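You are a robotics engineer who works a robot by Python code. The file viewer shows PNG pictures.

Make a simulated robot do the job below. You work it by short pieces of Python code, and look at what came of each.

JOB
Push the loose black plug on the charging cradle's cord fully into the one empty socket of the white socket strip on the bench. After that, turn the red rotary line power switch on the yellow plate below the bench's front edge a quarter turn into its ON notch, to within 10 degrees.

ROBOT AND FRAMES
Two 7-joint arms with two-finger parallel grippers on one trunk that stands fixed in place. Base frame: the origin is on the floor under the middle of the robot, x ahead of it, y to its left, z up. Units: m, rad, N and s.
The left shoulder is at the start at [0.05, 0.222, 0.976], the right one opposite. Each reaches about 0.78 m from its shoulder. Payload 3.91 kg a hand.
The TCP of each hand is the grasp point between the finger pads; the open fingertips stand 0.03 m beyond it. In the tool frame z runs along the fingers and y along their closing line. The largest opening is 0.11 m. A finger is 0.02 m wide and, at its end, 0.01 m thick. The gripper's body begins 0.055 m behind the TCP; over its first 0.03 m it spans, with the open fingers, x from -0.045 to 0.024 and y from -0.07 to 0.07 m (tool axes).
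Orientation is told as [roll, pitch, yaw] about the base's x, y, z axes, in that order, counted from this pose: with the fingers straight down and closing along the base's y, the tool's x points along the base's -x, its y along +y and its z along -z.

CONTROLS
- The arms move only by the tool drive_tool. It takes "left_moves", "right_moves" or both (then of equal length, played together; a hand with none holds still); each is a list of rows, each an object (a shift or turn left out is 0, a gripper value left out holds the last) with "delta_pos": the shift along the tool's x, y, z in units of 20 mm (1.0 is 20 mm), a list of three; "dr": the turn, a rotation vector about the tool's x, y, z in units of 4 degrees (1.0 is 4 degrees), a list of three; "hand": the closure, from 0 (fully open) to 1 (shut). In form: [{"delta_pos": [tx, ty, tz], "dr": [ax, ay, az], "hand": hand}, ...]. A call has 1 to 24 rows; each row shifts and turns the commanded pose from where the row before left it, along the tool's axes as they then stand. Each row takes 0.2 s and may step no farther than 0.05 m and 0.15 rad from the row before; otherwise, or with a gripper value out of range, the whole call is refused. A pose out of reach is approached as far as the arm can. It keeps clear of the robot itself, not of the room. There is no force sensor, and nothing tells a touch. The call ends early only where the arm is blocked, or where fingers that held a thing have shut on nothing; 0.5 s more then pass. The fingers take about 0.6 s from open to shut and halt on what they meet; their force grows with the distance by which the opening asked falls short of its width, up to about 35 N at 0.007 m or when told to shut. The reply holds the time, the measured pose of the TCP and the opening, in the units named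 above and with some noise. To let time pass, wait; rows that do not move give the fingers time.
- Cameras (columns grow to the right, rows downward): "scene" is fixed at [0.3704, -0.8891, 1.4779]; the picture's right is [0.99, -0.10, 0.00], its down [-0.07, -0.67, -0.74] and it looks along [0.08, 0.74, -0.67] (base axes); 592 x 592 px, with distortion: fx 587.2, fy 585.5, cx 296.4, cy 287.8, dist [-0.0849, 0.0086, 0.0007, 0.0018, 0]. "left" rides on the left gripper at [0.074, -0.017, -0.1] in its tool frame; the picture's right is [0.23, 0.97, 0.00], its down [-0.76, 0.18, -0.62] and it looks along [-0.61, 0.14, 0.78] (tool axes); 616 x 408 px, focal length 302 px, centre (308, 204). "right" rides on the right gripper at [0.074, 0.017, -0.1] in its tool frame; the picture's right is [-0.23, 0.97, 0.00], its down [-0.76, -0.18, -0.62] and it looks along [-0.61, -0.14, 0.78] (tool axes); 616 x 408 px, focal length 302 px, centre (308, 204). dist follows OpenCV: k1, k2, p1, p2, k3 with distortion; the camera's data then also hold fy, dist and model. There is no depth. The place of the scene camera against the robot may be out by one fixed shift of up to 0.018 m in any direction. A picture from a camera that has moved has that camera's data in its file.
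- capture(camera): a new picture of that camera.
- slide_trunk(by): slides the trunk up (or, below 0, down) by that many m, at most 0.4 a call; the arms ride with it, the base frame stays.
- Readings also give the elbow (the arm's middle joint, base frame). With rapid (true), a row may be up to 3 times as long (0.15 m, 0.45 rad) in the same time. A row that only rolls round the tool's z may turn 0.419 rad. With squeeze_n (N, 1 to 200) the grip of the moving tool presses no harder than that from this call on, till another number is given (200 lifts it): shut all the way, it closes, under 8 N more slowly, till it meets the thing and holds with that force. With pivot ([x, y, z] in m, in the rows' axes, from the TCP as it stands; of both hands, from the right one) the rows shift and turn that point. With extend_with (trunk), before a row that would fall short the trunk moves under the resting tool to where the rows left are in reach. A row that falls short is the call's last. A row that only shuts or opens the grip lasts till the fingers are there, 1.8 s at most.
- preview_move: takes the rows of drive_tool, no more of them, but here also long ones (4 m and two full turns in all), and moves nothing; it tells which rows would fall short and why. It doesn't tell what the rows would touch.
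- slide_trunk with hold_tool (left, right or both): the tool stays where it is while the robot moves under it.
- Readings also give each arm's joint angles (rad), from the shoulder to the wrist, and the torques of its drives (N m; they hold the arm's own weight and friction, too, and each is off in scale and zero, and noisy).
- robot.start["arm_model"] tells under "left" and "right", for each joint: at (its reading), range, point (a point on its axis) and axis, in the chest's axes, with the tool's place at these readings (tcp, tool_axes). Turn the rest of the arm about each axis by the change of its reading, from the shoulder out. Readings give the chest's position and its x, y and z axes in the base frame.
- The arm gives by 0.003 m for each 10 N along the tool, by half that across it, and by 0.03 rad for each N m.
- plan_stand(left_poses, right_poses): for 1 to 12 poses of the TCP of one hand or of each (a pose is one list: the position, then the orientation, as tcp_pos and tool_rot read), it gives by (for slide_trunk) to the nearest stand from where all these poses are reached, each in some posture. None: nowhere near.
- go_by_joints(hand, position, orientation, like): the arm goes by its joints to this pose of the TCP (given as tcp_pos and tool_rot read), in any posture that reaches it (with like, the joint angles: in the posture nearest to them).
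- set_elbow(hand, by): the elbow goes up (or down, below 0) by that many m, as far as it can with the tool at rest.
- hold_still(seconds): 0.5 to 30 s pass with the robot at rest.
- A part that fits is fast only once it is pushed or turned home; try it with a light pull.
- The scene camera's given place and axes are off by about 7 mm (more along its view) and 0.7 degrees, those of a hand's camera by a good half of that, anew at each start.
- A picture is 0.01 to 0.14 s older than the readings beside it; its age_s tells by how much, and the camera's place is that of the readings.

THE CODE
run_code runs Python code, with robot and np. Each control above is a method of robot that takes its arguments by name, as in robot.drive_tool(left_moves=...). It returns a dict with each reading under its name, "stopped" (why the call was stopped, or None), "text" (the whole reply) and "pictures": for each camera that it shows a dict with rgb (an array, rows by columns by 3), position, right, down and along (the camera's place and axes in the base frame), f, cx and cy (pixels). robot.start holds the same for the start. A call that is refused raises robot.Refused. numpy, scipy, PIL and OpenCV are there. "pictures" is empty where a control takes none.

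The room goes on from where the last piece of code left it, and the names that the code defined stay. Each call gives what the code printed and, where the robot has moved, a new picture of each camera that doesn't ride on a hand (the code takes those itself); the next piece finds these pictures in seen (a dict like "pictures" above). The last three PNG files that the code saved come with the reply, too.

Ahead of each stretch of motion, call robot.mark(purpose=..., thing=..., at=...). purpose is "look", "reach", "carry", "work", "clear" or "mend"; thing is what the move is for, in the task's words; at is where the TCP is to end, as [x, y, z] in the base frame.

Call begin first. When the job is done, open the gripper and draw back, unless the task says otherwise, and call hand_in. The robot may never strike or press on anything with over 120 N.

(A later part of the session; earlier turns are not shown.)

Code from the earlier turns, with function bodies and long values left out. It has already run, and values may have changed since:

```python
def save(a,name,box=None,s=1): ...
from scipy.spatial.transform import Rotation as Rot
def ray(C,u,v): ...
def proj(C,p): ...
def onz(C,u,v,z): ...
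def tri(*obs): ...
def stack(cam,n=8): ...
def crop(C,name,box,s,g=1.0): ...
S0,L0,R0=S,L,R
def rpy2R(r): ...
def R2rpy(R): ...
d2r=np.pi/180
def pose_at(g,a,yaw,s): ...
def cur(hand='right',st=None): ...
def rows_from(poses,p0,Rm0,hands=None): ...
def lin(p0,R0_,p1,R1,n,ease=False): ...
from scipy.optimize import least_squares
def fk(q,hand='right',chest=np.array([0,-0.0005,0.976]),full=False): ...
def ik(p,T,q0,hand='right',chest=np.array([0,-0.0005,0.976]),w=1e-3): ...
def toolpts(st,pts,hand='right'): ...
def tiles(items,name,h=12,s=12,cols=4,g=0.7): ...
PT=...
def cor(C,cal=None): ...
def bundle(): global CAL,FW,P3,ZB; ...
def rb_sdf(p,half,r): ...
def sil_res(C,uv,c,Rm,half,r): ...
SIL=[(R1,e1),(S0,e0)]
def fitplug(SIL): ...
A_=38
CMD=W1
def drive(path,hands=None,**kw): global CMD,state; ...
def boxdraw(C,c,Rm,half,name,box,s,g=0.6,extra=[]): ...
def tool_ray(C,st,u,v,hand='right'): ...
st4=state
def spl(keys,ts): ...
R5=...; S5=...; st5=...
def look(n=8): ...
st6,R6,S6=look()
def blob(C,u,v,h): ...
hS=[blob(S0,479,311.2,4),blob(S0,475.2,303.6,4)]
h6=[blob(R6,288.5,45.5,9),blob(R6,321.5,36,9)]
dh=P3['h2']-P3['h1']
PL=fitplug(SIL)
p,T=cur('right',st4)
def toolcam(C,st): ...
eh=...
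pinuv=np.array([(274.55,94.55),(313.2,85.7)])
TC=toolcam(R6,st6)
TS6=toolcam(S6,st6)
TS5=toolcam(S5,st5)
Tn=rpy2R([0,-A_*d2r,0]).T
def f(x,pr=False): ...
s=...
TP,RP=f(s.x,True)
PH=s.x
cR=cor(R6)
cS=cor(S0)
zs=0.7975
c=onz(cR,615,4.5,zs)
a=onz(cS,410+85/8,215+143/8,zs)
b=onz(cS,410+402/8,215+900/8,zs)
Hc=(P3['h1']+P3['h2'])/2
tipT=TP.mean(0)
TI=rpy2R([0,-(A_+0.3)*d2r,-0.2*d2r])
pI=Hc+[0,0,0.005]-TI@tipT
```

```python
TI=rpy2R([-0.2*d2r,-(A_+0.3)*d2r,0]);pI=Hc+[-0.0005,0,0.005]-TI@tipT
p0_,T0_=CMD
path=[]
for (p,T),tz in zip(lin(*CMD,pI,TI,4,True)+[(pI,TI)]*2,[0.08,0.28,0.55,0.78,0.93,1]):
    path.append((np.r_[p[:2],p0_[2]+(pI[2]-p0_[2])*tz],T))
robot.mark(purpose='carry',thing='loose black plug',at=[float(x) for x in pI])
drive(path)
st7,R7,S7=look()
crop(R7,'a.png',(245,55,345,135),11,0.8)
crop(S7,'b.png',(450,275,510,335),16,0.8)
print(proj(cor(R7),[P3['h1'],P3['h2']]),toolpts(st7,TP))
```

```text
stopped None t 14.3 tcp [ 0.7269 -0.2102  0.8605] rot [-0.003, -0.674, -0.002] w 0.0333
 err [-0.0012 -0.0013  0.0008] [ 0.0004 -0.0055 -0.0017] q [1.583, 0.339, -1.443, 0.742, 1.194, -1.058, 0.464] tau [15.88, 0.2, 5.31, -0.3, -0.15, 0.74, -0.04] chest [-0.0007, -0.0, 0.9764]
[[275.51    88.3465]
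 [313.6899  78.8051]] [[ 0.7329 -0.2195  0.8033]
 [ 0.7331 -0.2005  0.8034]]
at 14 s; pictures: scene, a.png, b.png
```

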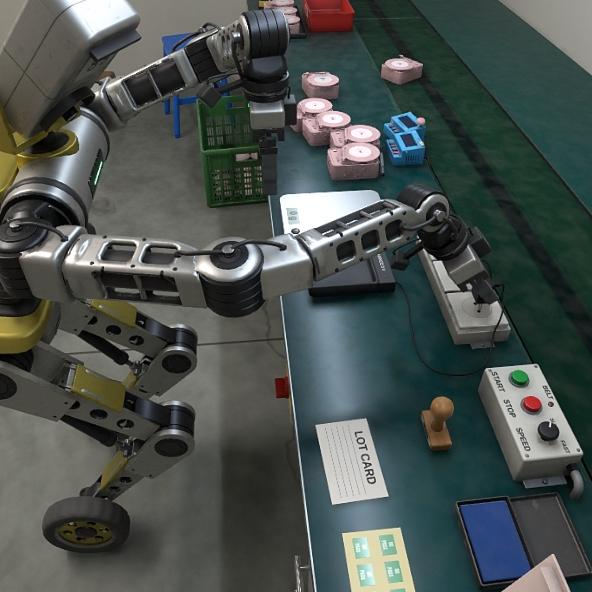

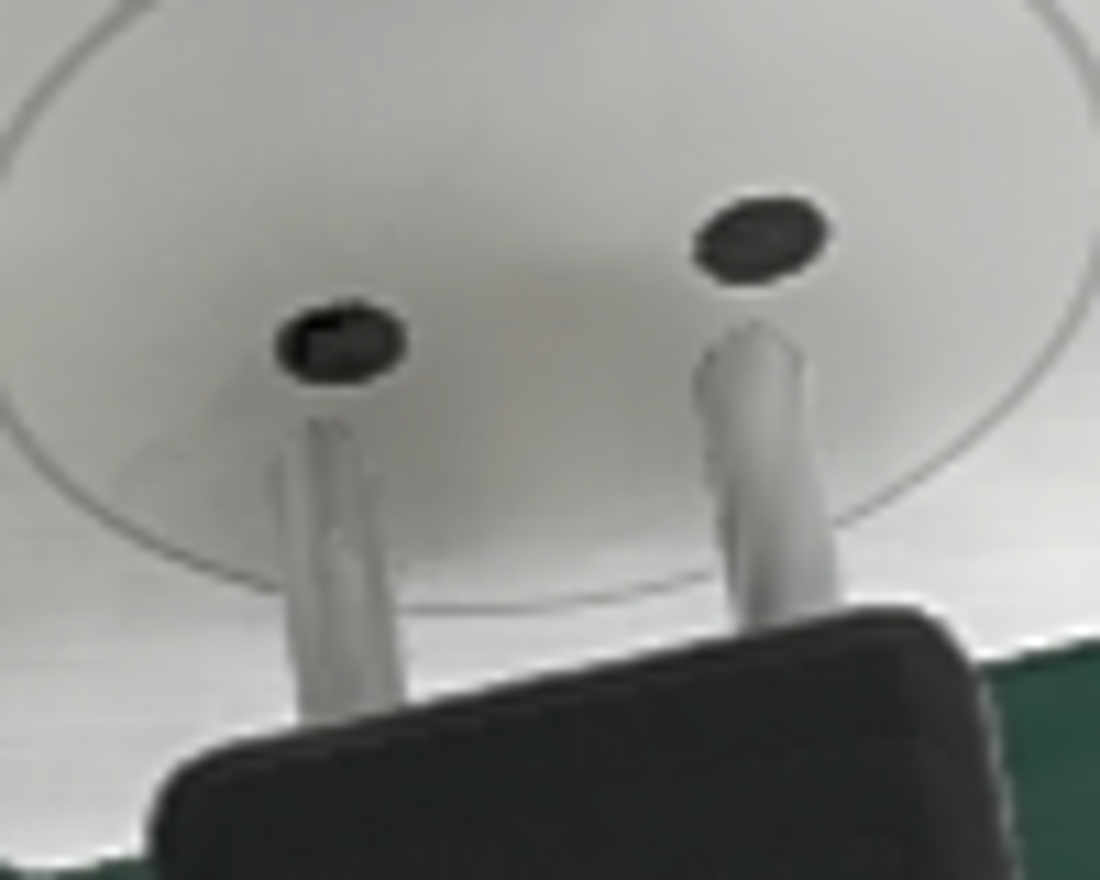

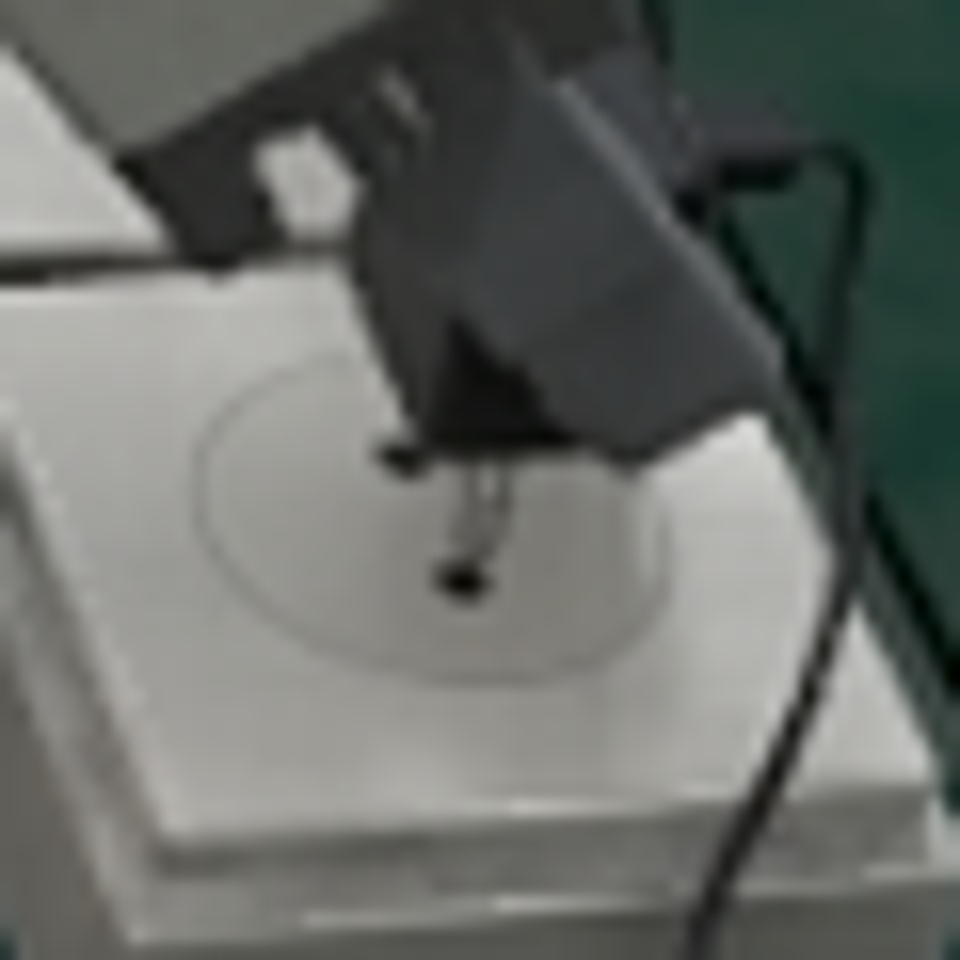

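```python
h7=[blob(R7,276,86.2,7),blob(R7,314.2,76.9,7)];print(h7)
S7=stack('scene',24);S7['cam']='scene'
a=S7['rgb'].astype(float).mean(2);print(np.arange(475,486)+.5);print(a[303:313,475:486].round().astype(int))
def reloff(Rc,Sc,hh,pins,axis_pts):
    cR=cor(Rc);cS=cor(Sc);H=np.array([P3['h1'],P3['h2']])
    def f(d):
        r=list(np.ravel((proj(cR,H+d)-proj(cR,H))-(np.array(pins)-hh)))
        l=proj(cS,[H[0]+d,H[0]+d+[0,0,0.015]])-proj(cS,H[0])+hS[0];n=l[1]-l[0];n=np.array([n[1],-n[0]])/np.linalg.norm(n)
        return r+[(np.array(q)-l[0])@n for q in axis_pts]
    s=least_squares(f,[0,0,0.005],x_scale=0.001);print(s.x*1000,s.fun.round(2));return s.x
d=reloff(R7,S7,h7,[(274.55,94.4),(313.1,85.5)],[(450+488/16,275+480/16),(450+478/16,275+540/16)])
```

```text
[(275.96771747465283, 86.39186333816137), (314.06571304489444, 76.93324195211986)]
[475.5 476.5 477.5 478.5 479.5 480.5 481.5 482.5 483.5 484.5 485.5]
[[ 14  25  37  28  22  30  26  35  48  50  55]
 [ 34  58 100  87  64  87  66  88 107 104 105]
 [112 113 114 100  71 102  66 103 106 103 103]
 [117 112 109  97  71  74  59  97 101  99 100]
 [111 109 107  85  71  78  74 103 101 100 101]
 [108 108 105  77  71  68  83 101 100 100 101]
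 [108 109 108  83  61  62  98 101 100 100 102]
 [109 103  63  35  32  83 106 100 100 100 102]
 [109 103  50   6   6  56 102 101 101 102 103]
 [110 109  99  66  53  91 104 102 102 102 103]]
[-0.6101 -1.0793  4.7268] [ 0.03  0.26 -0.03 -0.26  0.24 -0.22]
at 14 s; pictures: none, as the robot has not moved
```

```python
robot.mark(purpose='work',thing='plug into the empty socket',at=[float(x) for x in CMD[0]+[0.0006,0.0011,-0.024]])
drive(lin(*CMD,CMD[0]+[0.0006,0.0010,-0.0035],CMD[1],2))
st8,R8,S8=look(16)
crop(R8,'a.png',(245,55,345,135),11,0.8)
crop(S8,'b.png',(450,275,510,335),16,0.8)
print(toolpts(st8,TP)-toolpts(st7,TP)+d)
a=S8['rgb'].astype(float).mean(2);print(a[303:313,475:486].round().astype(int))
```

```text
stopped None t 15.0 tcp [ 0.7296 -0.2083  0.8564] rot [-0.002, -0.671, -0.003] w 0.0333
 err [ 0.0009 -0.0004  0.0002] [ 0.0012 -0.0025 -0.0021] q [1.578, 0.328, -1.442, 0.726, 1.194, -1.051, 0.461] tau [16.03, -0.03, 5.14, -0.41, -0.23, 0.82, 0.01] chest [-0.0006, 0.0001, 0.9764]
[[0.0019 0.0009 0.0006]
 [0.0019 0.0009 0.0006]]
[[50 25 13 11 12 12 11  9  9  9 21]
 [34 49 23 12 13 15 25 25 33 39 45]
 [98 94 87 73 59 63 64 73 87 84 82]
 [99 91 85 77 61 61 58 81 81 81 83]
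 [98 90 86 76 56 57 57 83 81 82 84]
 [95 92 89 73 49 51 70 84 82 83 85]
 [93 92 90 70 47 48 84 83 82 83 85]
 [95 87 62 57 47 60 91 86 84 85 87]
 [98 90 45 16 24 52 89 88 86 86 88]
 [99 99 88 56 45 79 90 88 87 87 89]]
at 15 s; pictures: scene, a.png, b.png
```

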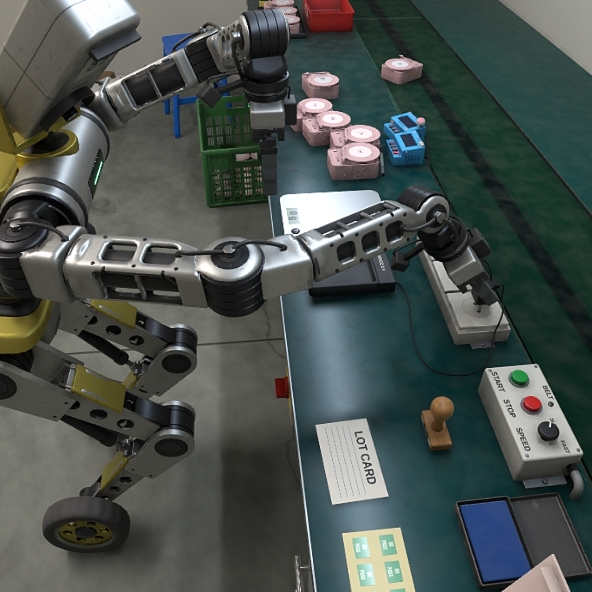

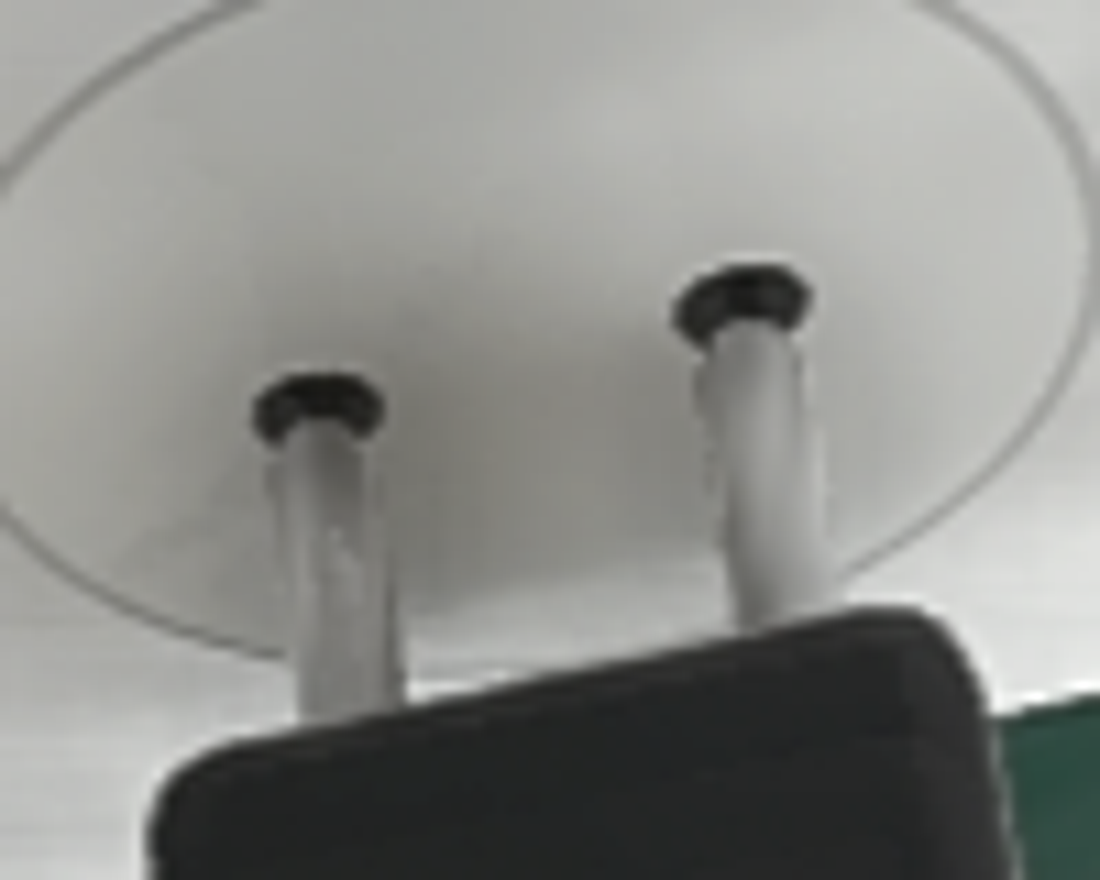

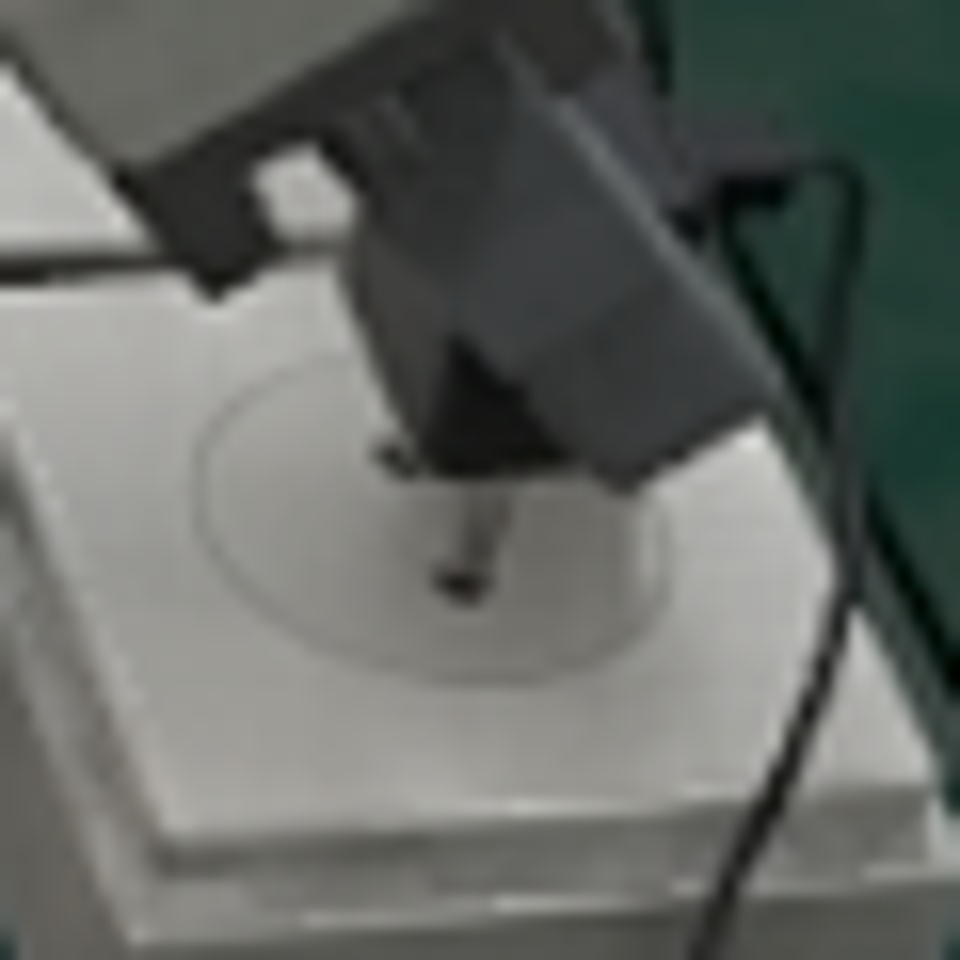

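```python
P_mouth=CMD[0]+[0,-0.0001,-0.0012]
def force(st,ref):
    q=np.array(st['right_joint angles']);J=np.array([(fk(q+1e-5*e)[0]-fk(q)[0])/1e-5 for e in np.eye(7)])
    return np.linalg.lstsq(J,np.array(st['right_joint torques'])-ref['right_joint torques'],rcond=None)[0]
drive(lin(*CMD,P_mouth+[0,0,-0.010],CMD[1],5))
st9,R9,S9=look(8)
crop(R9,'a.png',(215,55,375,225),6,0.7)
crop(S9,'b.png',(450,275,510,335),12,0.8)
print(force(st9,st8),R9['position']-R8['position'])
```

```text
stopped None t 16.2 tcp [ 0.7272 -0.2076  0.8495] rot [-0.004, -0.678, -0.001] w 0.0333
 err [-0.0015  0.0004  0.0045] [-0.0004 -0.0095 -0.0013] q [1.562, 0.337, -1.443, 0.744, 1.182, -1.035, 0.473] tau [12.0, -0.13, 3.96, -0.23, 0.11, 0.19, 0.18] chest [-0.0012, 0.0002, 0.9765]
[-1.394   0.3237 -5.5487] [-0.0018 -0.002  -0.009 ]
at 16 s; pictures: scene, a.png, b.png
```

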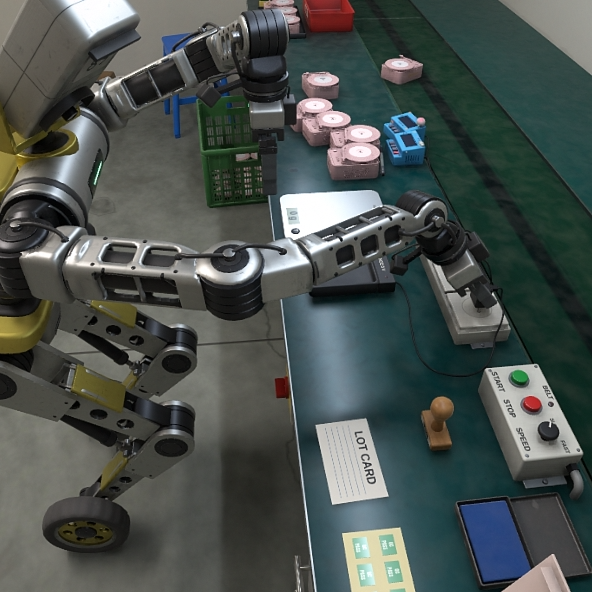

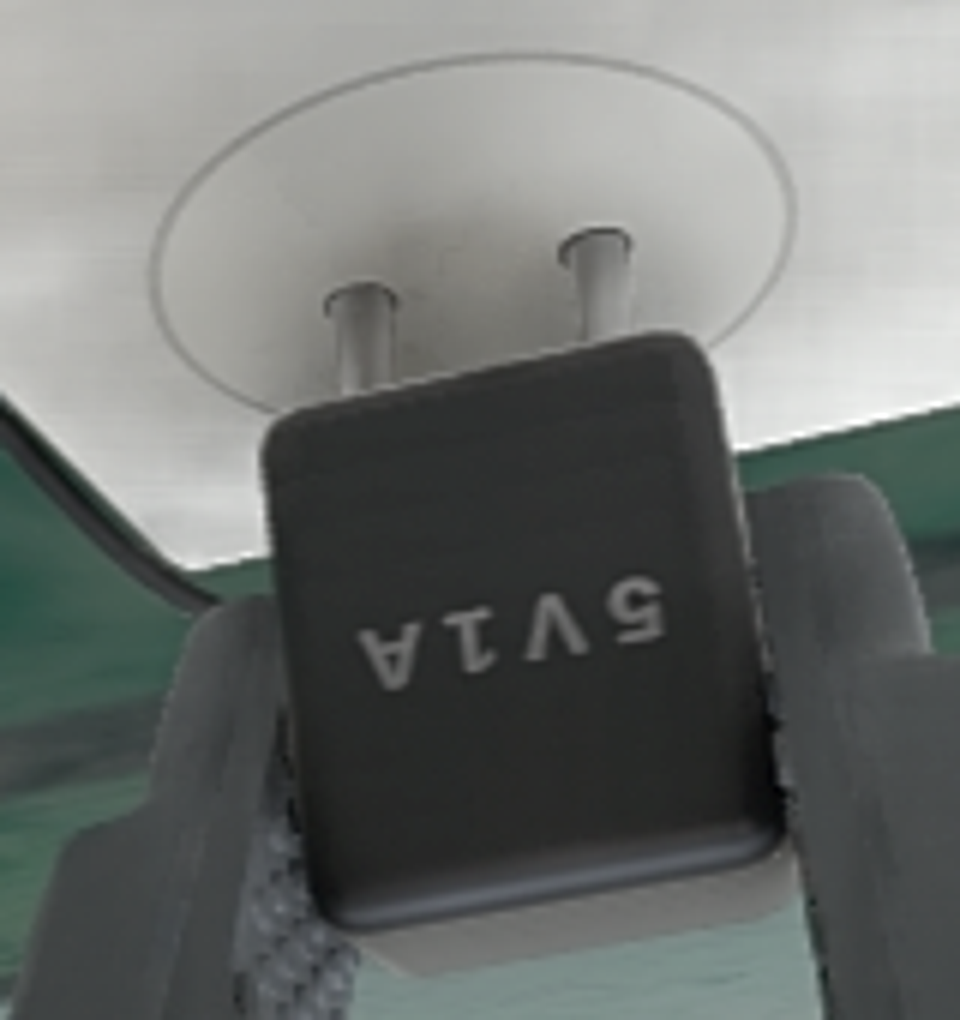

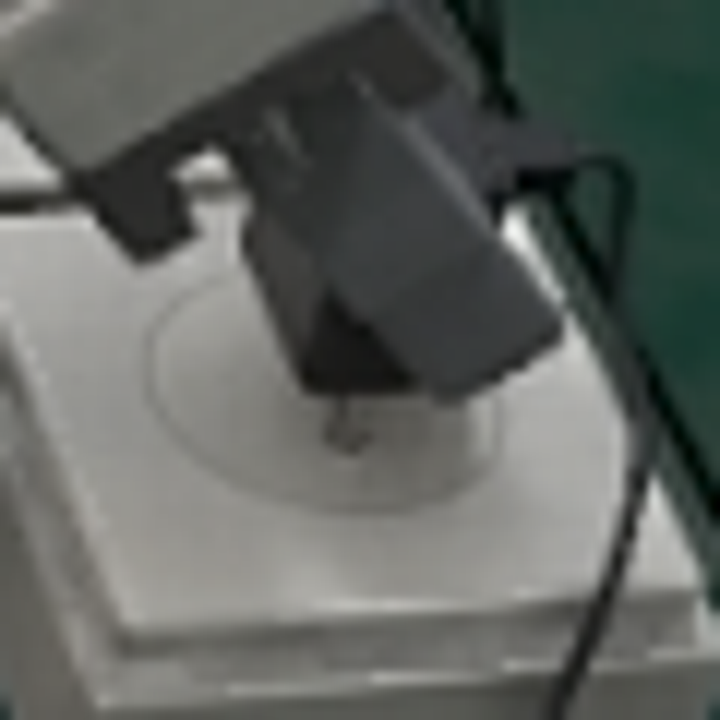

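```python
drive(lin(*CMD,P_mouth+[0.001,0,-0.024],CMD[1],6))
st10,R10,S10=look(8)
crop(R10,'a.png',(215,55,375,225),6,0.7)
crop(S10,'b.png',(450,275,510,335),12,0.8)
print(force(st10,st8),R10['position']-R8['position'])
```

```text
stopped None t 17.7 tcp [ 0.7289 -0.2083  0.8402] rot [-0.003, -0.676, 0.004] w 0.0333
 err [-0.0008 -0.0003  0.0092] [ 0.0004 -0.0075  0.0043] q [1.546, 0.332, -1.438, 0.731, 1.178, -1.019, 0.463] tau [7.46, -0.75, 2.17, -0.76, 0.21, 0.09, 0.33] chest [-0.0026, 0.0003, 0.9763]
[  4.134    1.1996 -13.4718] [-0.0006 -0.002  -0.0161]
at 18 s; pictures: scene, a.png, b.png
```

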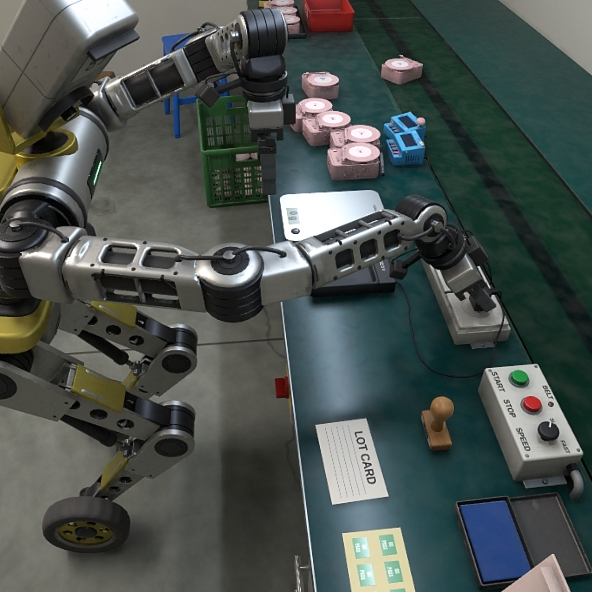

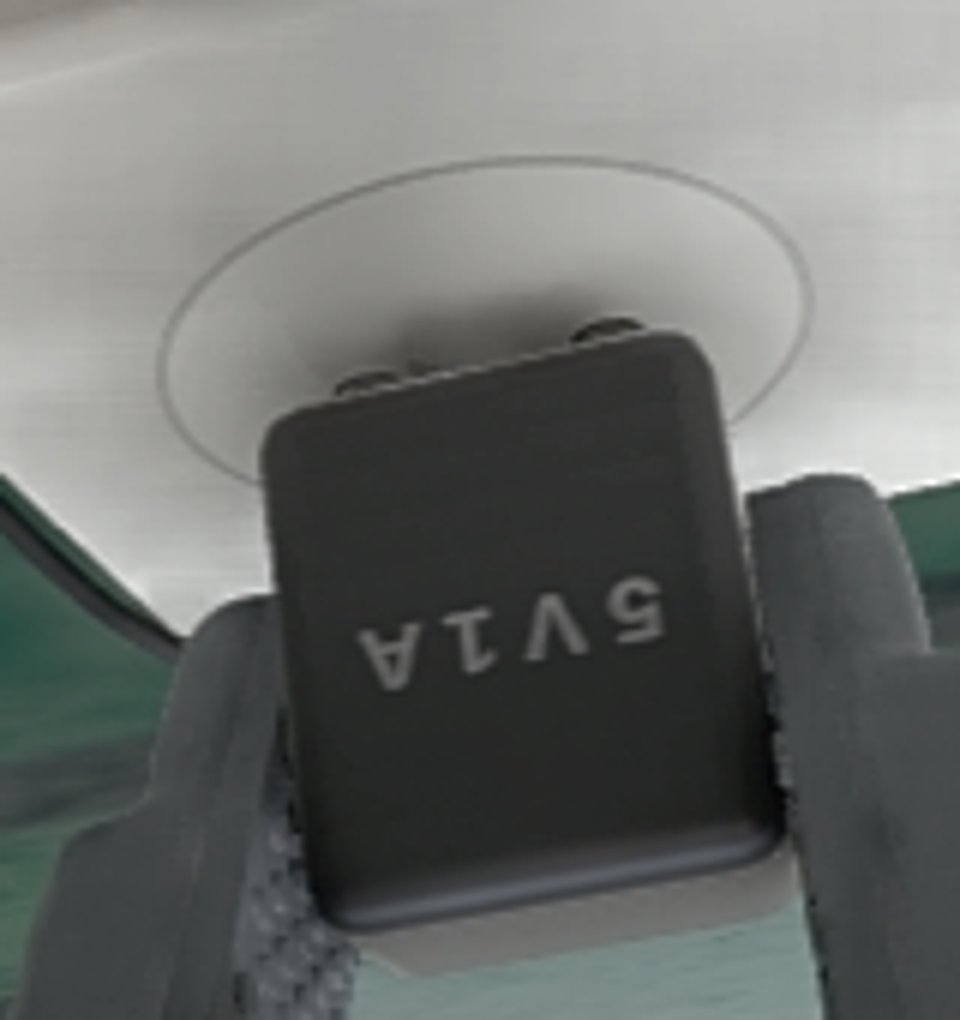

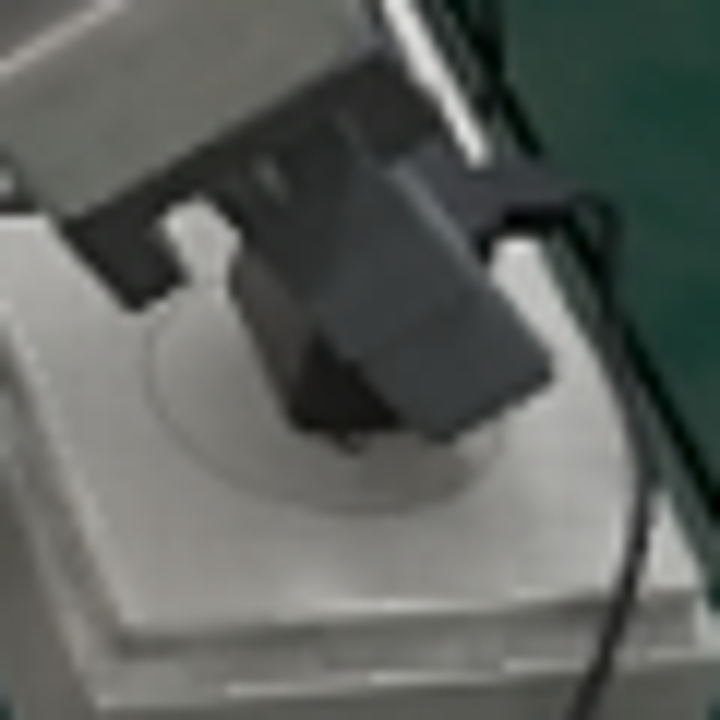

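```python
def ring(C):
    # socket ring's centre in the plug's frame, from the hand camera
    a=C['rgb'].astype(float).mean(2);pts=[]
    for u in range(265,336,5):
        col=a[45:110,u-1:u+2].mean(1);dd=col[2:-2]-(col[:-4]+col[4:])/2
        k=int(np.argmin(dd[:55]));o=0.5*(dd[k-1]-dd[k+1])/(dd[k-1]-2*dd[k]+dd[k+1]);pts.append(45+2+k+o+0.5)
    return np.array(pts).round(1)
drive(lin(*CMD,P_mouth+[0.001,0,-0.036],CMD[1],5))
st11,R11,S11=look(8)
crop(R11,'a.png',(215,55,375,225),6,0.7)
crop(S11,'b.png',(450,275,510,335),12,0.8)
print(force(st11,st8),R11['position']-R8['position'])
for C in (R9,R10,R11):print(ring(C))
```

```text
stopped None t 18.9 tcp [ 0.7286 -0.2066  0.8357] rot [-0.002, -0.683, 0.002] w 0.0331
 err [-0.0011  0.0014  0.0167] [ 0.0012 -0.0145  0.0029] q [1.532, 0.335, -1.438, 0.738, 1.164, -1.004, 0.475] tau [1.82, -1.38, 0.1, -1.35, 0.48, -0.62, 0.25] chest [-0.0023, 0.0013, 0.9759]
[  6.9514   1.9225 -22.5142] [-0.002  -0.0016 -0.0225]
[72.6 70.5 68.7 67.3 66.2 65.3 64.7 64.5 64.5 95.3 93.7 66.4 67.9 69.8
 72.6]
[90.7 88.6 86.7 85.3 84.  83.1 82.4 81.9 81.7 81.8 82.1 82.7 83.7 85.3
 87.4]
[ 47.9 101.6  99.9  98.4  97.1  96.2  95.4  94.7  94.5  94.4  94.5  94.9
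  95.7  96.8  98.4]
at 19 s; pictures: scene, a.png, b.png
```

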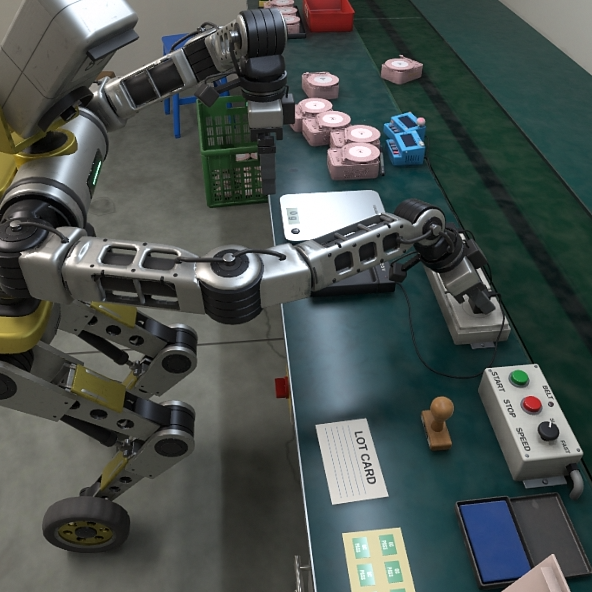

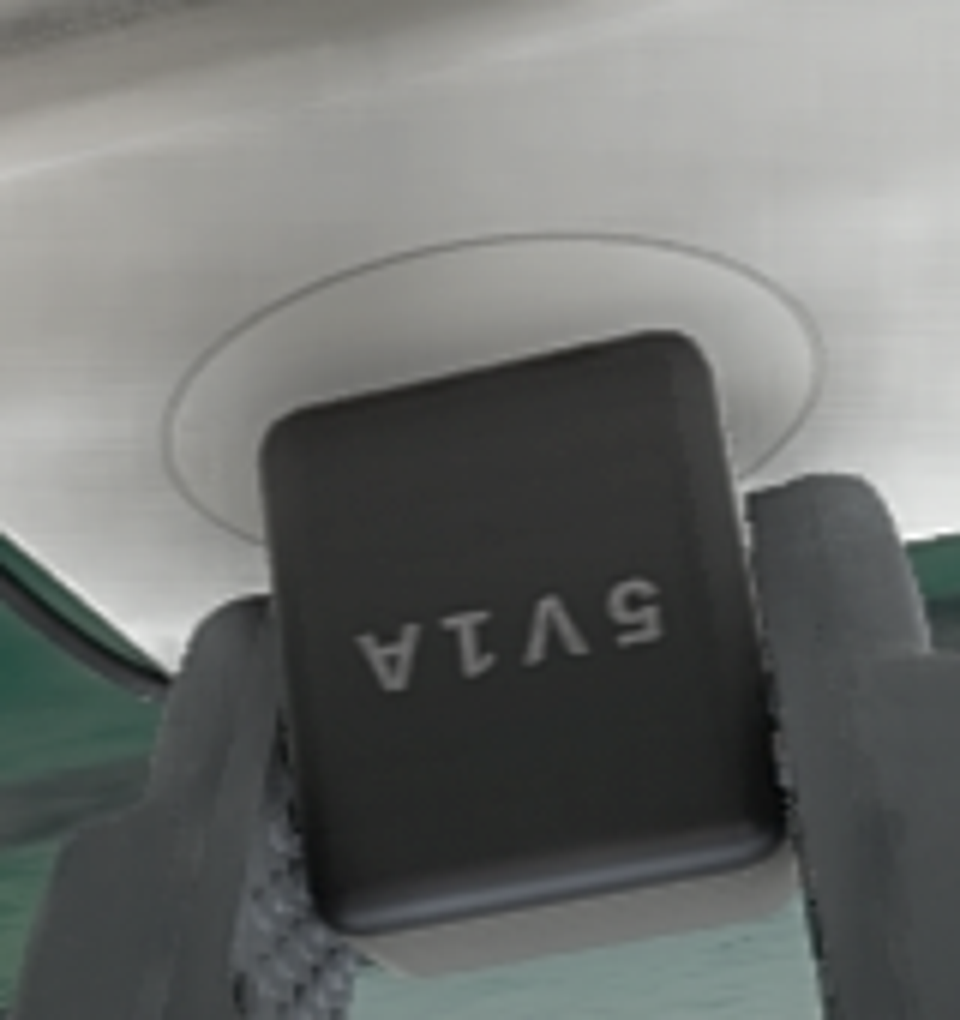

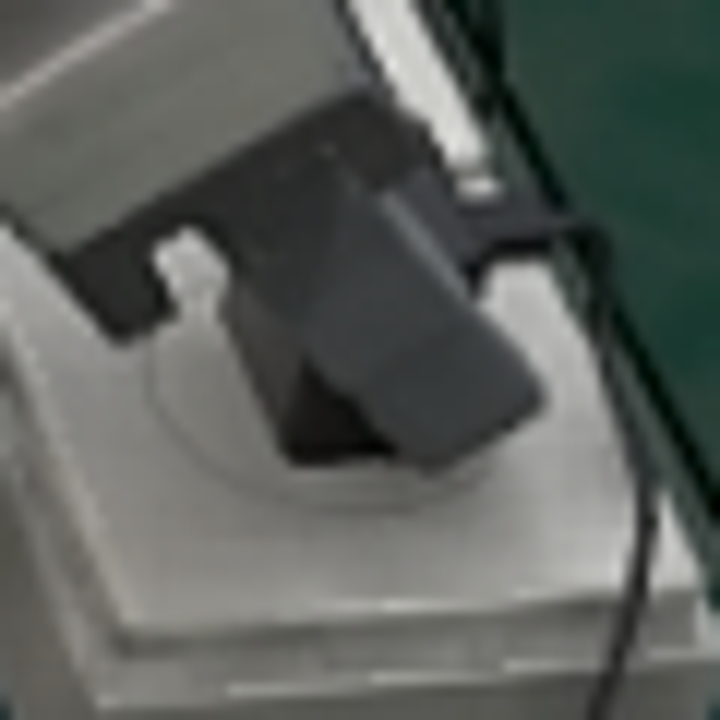

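```python
drive(lin(*CMD,P_mouth+[0.001,0,-0.043],CMD[1],3))
st12,R12,S12=look(8)
crop(R12,'a.png',(215,55,375,225),6,0.7)
print(force(st12,st8),R12['position']-R8['position'])
for C in (R11,R12):print(ring(C))
rr=np.mean([np.linalg.norm(onz(cor(R6),u,v,Hc[2])-Hc) for u,v in [(259.5,40),(350.3,31),(298,72),(312,0.3)]]);print('ring r',rr)
uv=np.array([(165,445),(555,236),(822,365),(300,295),(760,470),(230,528)])/6+[215,55]
def f(x):
    out=[]
    for u,v in uv:
        o,d=ray(TC,u,v);o=RP.T@(o-PH[:3]);d=RP.T@d;z=-PH[8]-x[2];p=o+d*(z-o[2])/d[2];out.append((np.linalg.norm(p[:2]-x[:2])-rr)*1000)
    return out
s=least_squares(f,[0,0,0.001],x_scale=0.001);print('ring centre, gap mm',s.x*1000,s.fun)
```

```text
stopped None t 19.7 tcp [ 0.7285 -0.2065  0.8356] rot [-0.001, -0.695, 0.0] w 0.0331
 err [-0.0012  0.0015  0.0236] [ 0.0019 -0.0265  0.0016] q [1.529, 0.34, -1.438, 0.75, 1.152, -0.995, 0.49] tau [-4.22, -1.31, -2.61, -0.94, 1.1, -2.16, 0.13] chest [-0.0029, 0.0002, 0.9756]
[  0.2915   1.838  -30.1262] [-0.0017 -0.0009 -0.0232]
[ 47.9 101.6  99.9  98.4  97.1  96.2  95.4  94.7  94.5  94.4  94.5  94.9
  95.7  96.8  98.4]
[ 48.3 101.9 100.2  98.6  97.4  96.4  95.6  95.1  94.7  94.6  94.8  95.2
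  95.8  96.9  98.5]
ring r 0.025009738459493766
ring centre, gap mm [-0.4147 -0.3666 -0.1719] [ 0.206   0.0318  0.0953 -0.1775 -0.0728 -0.0867]
at 20 s; pictures: scene, a.png
```

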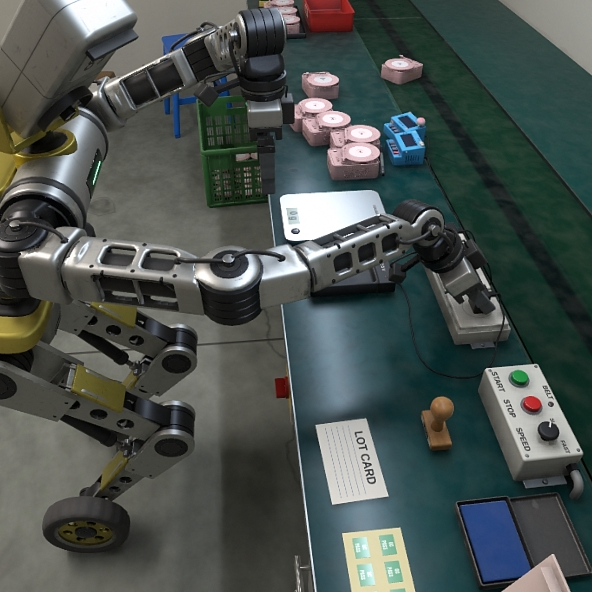

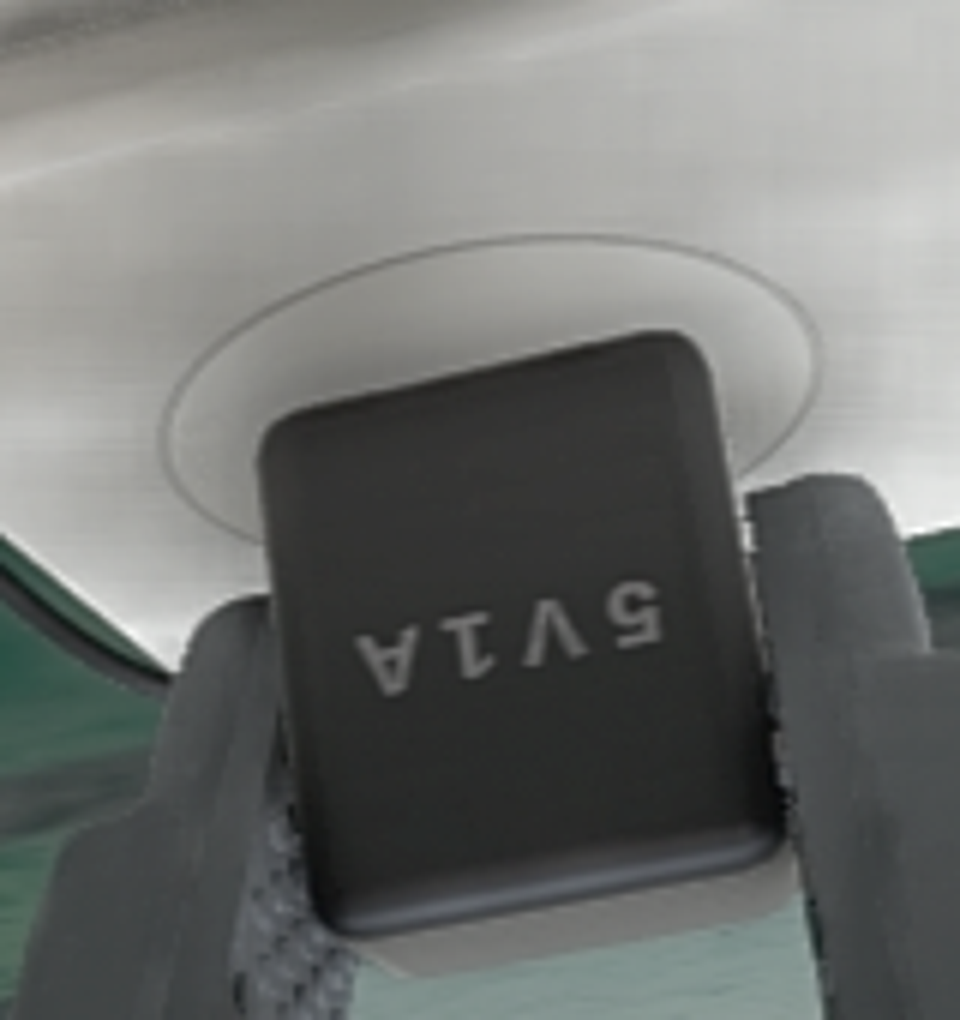

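```python
robot.mark(purpose='work',thing='plug in the socket, light pull to check',at=[float(x) for x in P_mouth+[0,0,-0.017]])
drive(lin(*CMD,P_mouth+[0,0,-0.0168],CMD[1],6,True))
st13,R13,S13=look(8)
crop(R13,'a.png',(215,55,375,225),6,0.7)
print(force(st13,st8),R13['position']-R8['position'])
for C in (R11,R12,R13):print(ring(C))
```

```text
stopped None t 21.1 tcp [ 0.7294 -0.207   0.836 ] rot [0.0, -0.677, 0.001] w 0.0331
 err [ 0.0007  0.001  -0.0022] [ 0.0027 -0.0085  0.0032] q [1.545, 0.339, -1.463, 0.745, 1.187, -1.004, 0.48] tau [18.86, 0.77, 6.35, -1.18, -0.44, 0.69, 0.04] chest [-0.0001, -0.0011, 0.9772]
[-1.4444 -1.5198  4.5432] [-0.0014 -0.0009 -0.0215]
[ 47.9 101.6  99.9  98.4  97.1  96.2  95.4  94.7  94.5  94.4  94.5  94.9
  95.7  96.8  98.4]
[ 48.3 101.9 100.2  98.6  97.4  96.4  95.6  95.1  94.7  94.6  94.8  95.2
  95.8  96.9  98.5]
[ 48.6 100.3  98.5  96.9  95.7  94.7  93.9  93.4  93.1  93.   93.2  93.7
  94.5  95.7  97.4]
at 21 s; pictures: scene, a.png
```

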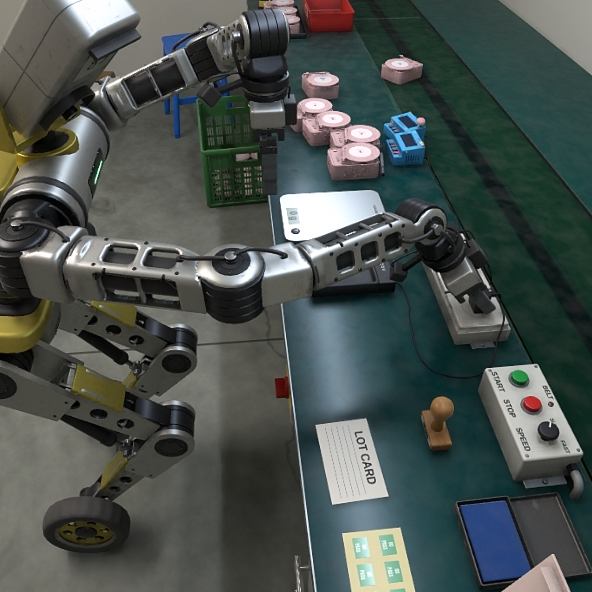

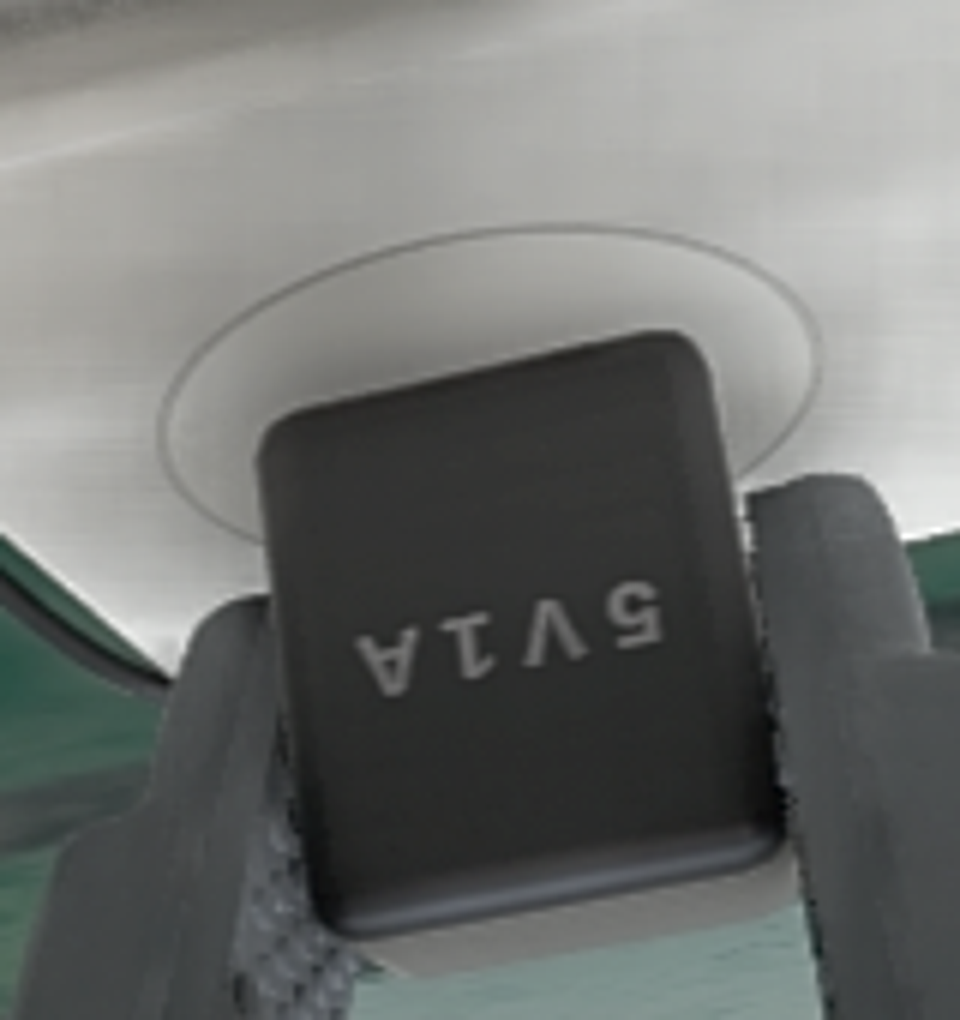

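```python
cR0,cL0,cS=cor(R0),cor(L0),cor(S0)
a=tri((cR0,423.3,89),(cL0,206.5,1.8),(cS,276.7,397.8));b=tri((cR0,448.8,83.7),(cL0,235.5,8.8),(cS,275,378.7));print(a,b)
print('root',tri((cR0,423.7,99),(cL0,206.7,15.5),(cS,285.7,397.3)))
print('plate bottom',tri((cR0,407,96.5),(cL0,202,12.5)))
print('bench edge',onz(cS,290,385,ZB),onz(cS,300,480,ZB))
SW=np.array([0.385,-0.1965,0.617])
def swpose(th,dx,flip=0,tilt=0,az=0):
    # th: switch angle about +x; flip 0: camera starts at -y (ends below); flip 1: camera starts at +y (ends above)
    z=np.array([1.,0,0]);x=np.array([0,1. if flip else -1.,0]);T=np.stack([x,np.cross(z,x),z],1)
    T=Rot.from_euler('x',th*d2r).as_matrix()@Rot.from_euler('z',az*d2r).as_matrix()@T
    T=Rot.from_euler('y',tilt*d2r).as_matrix()@T
    return SW+[0.01,0,0]+T[:,2]*(dx-0.01),T
for hand in ('right','left'):
  for flip in (0,1):
    for az in (-30,-15,0,15,30):
        ps=[swpose(0,-0.06,flip,0,az)]+[swpose(t,-0.012,flip,0,az) for t in (0,45,90)]
        r=robot.plan_stand(**{hand+'_poses':[[float(v) for v in list(p)+list(R2rpy(T))] for p,T in ps]})
        print(hand,flip,az,r['text'][:100])
```

```text
(array([ 0.3888, -0.2186,  0.606 ]), [0.0012, 0.0012, 0.0007]) (array([ 0.3882, -0.1767,  0.6098]), [0.0007, 0.0004, 0.0003])
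root (array([ 0.4062, -0.2182,  0.6056]), [0.0013, 0.001, 0.0014])
plate bottom (array([ 0.4112, -0.2363,  0.5657]), [0.0002, 0.0002])
bench edge [ 0.4057 -0.3124  0.7589] [ 0.4042 -0.4774  0.7589]
right 0 -30 by: None
right 0 -15 by: -0.1
solution.py:74: UserWarning: Gimbal lock detected. Setting third angle to zero since it is not possible to uniquely determine all angles.
right 0 0 by: -0.1
right 0 15 by: None
right 0 30 by: None
right 1 -30 by: None
right 1 -15 by: None
right 1 0 by: -0.1
right 1 15 by: None
right 1 30 by: None
left 0 -30 by: None
left 0 -15 by: None
left 0 0 by: None
left 0 15 by: None
left 0 30 by: None
left 1 -30 by: None
left 1 -15 by: None
left 1 0 by: None
left 1 15 by: None
left 1 30 by: None
at 21 s; pictures: scene
```

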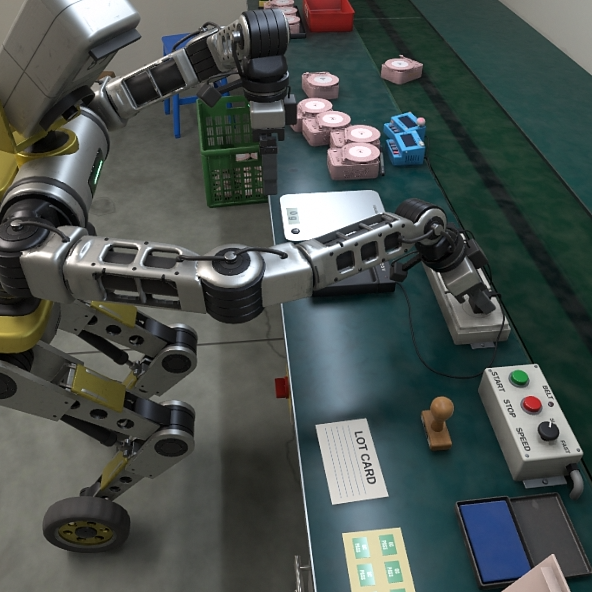

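```python
robot.mark(purpose='clear',thing='plug in the socket',at=[0.67,-0.212,0.895])
N=(P_mouth+[0,0,-0.0215],CMD[1])
drive(lin(*CMD,*N,2)+[N],[None,None,0.52])
st14,R14,S14=look(4);print(ring(R14))
crop(R14,'a.png',(195,55,395,225),5,0.7)
drive(lin(*CMD,np.array([0.672,-0.208,0.892]),CMD[1],5,True))
st15,R15,S15=look(8)
save(R15['rgb'],'r.png',s=2)
crop(S15,'b.png',(430,235,520,345),10,0.8)
```

```text
stopped None t 22.0 tcp [ 0.7296 -0.2082  0.8351] rot [0.001, -0.67, 0.001] w 0.053
 err [ 0.0009 -0.0002  0.0016] [ 0.0035 -0.0015  0.0038] q [1.543, 0.33, -1.457, 0.723, 1.194, -1.007, 0.463] tau [15.84, -0.21, 4.95, -0.64, -0.12, 0.58, 0.01] chest [-0.0003, -0.0011, 0.9775]
[ 47.5 101.8 100.   98.4  97.2  96.2  95.4  94.8  94.5  94.3  94.4  94.9
  95.6  96.7  98.3]
stopped None t 23.5 tcp [ 0.6726 -0.2089  0.8905] rot [-0.001, -0.668, -0.001] w 0.053
 err [ 0.0006 -0.0009 -0.0015] [0.002  0.0005 0.0005] q [1.635, 0.555, -1.468, 1.19, 1.162, -1.185, 0.689] tau [14.71, -0.49, 7.36, -0.94, -0.18, 0.53, -0.12] chest [-0.0, -0.0007, 0.9798]
at 23 s; pictures: scene, a.png, r.png, b.png
```

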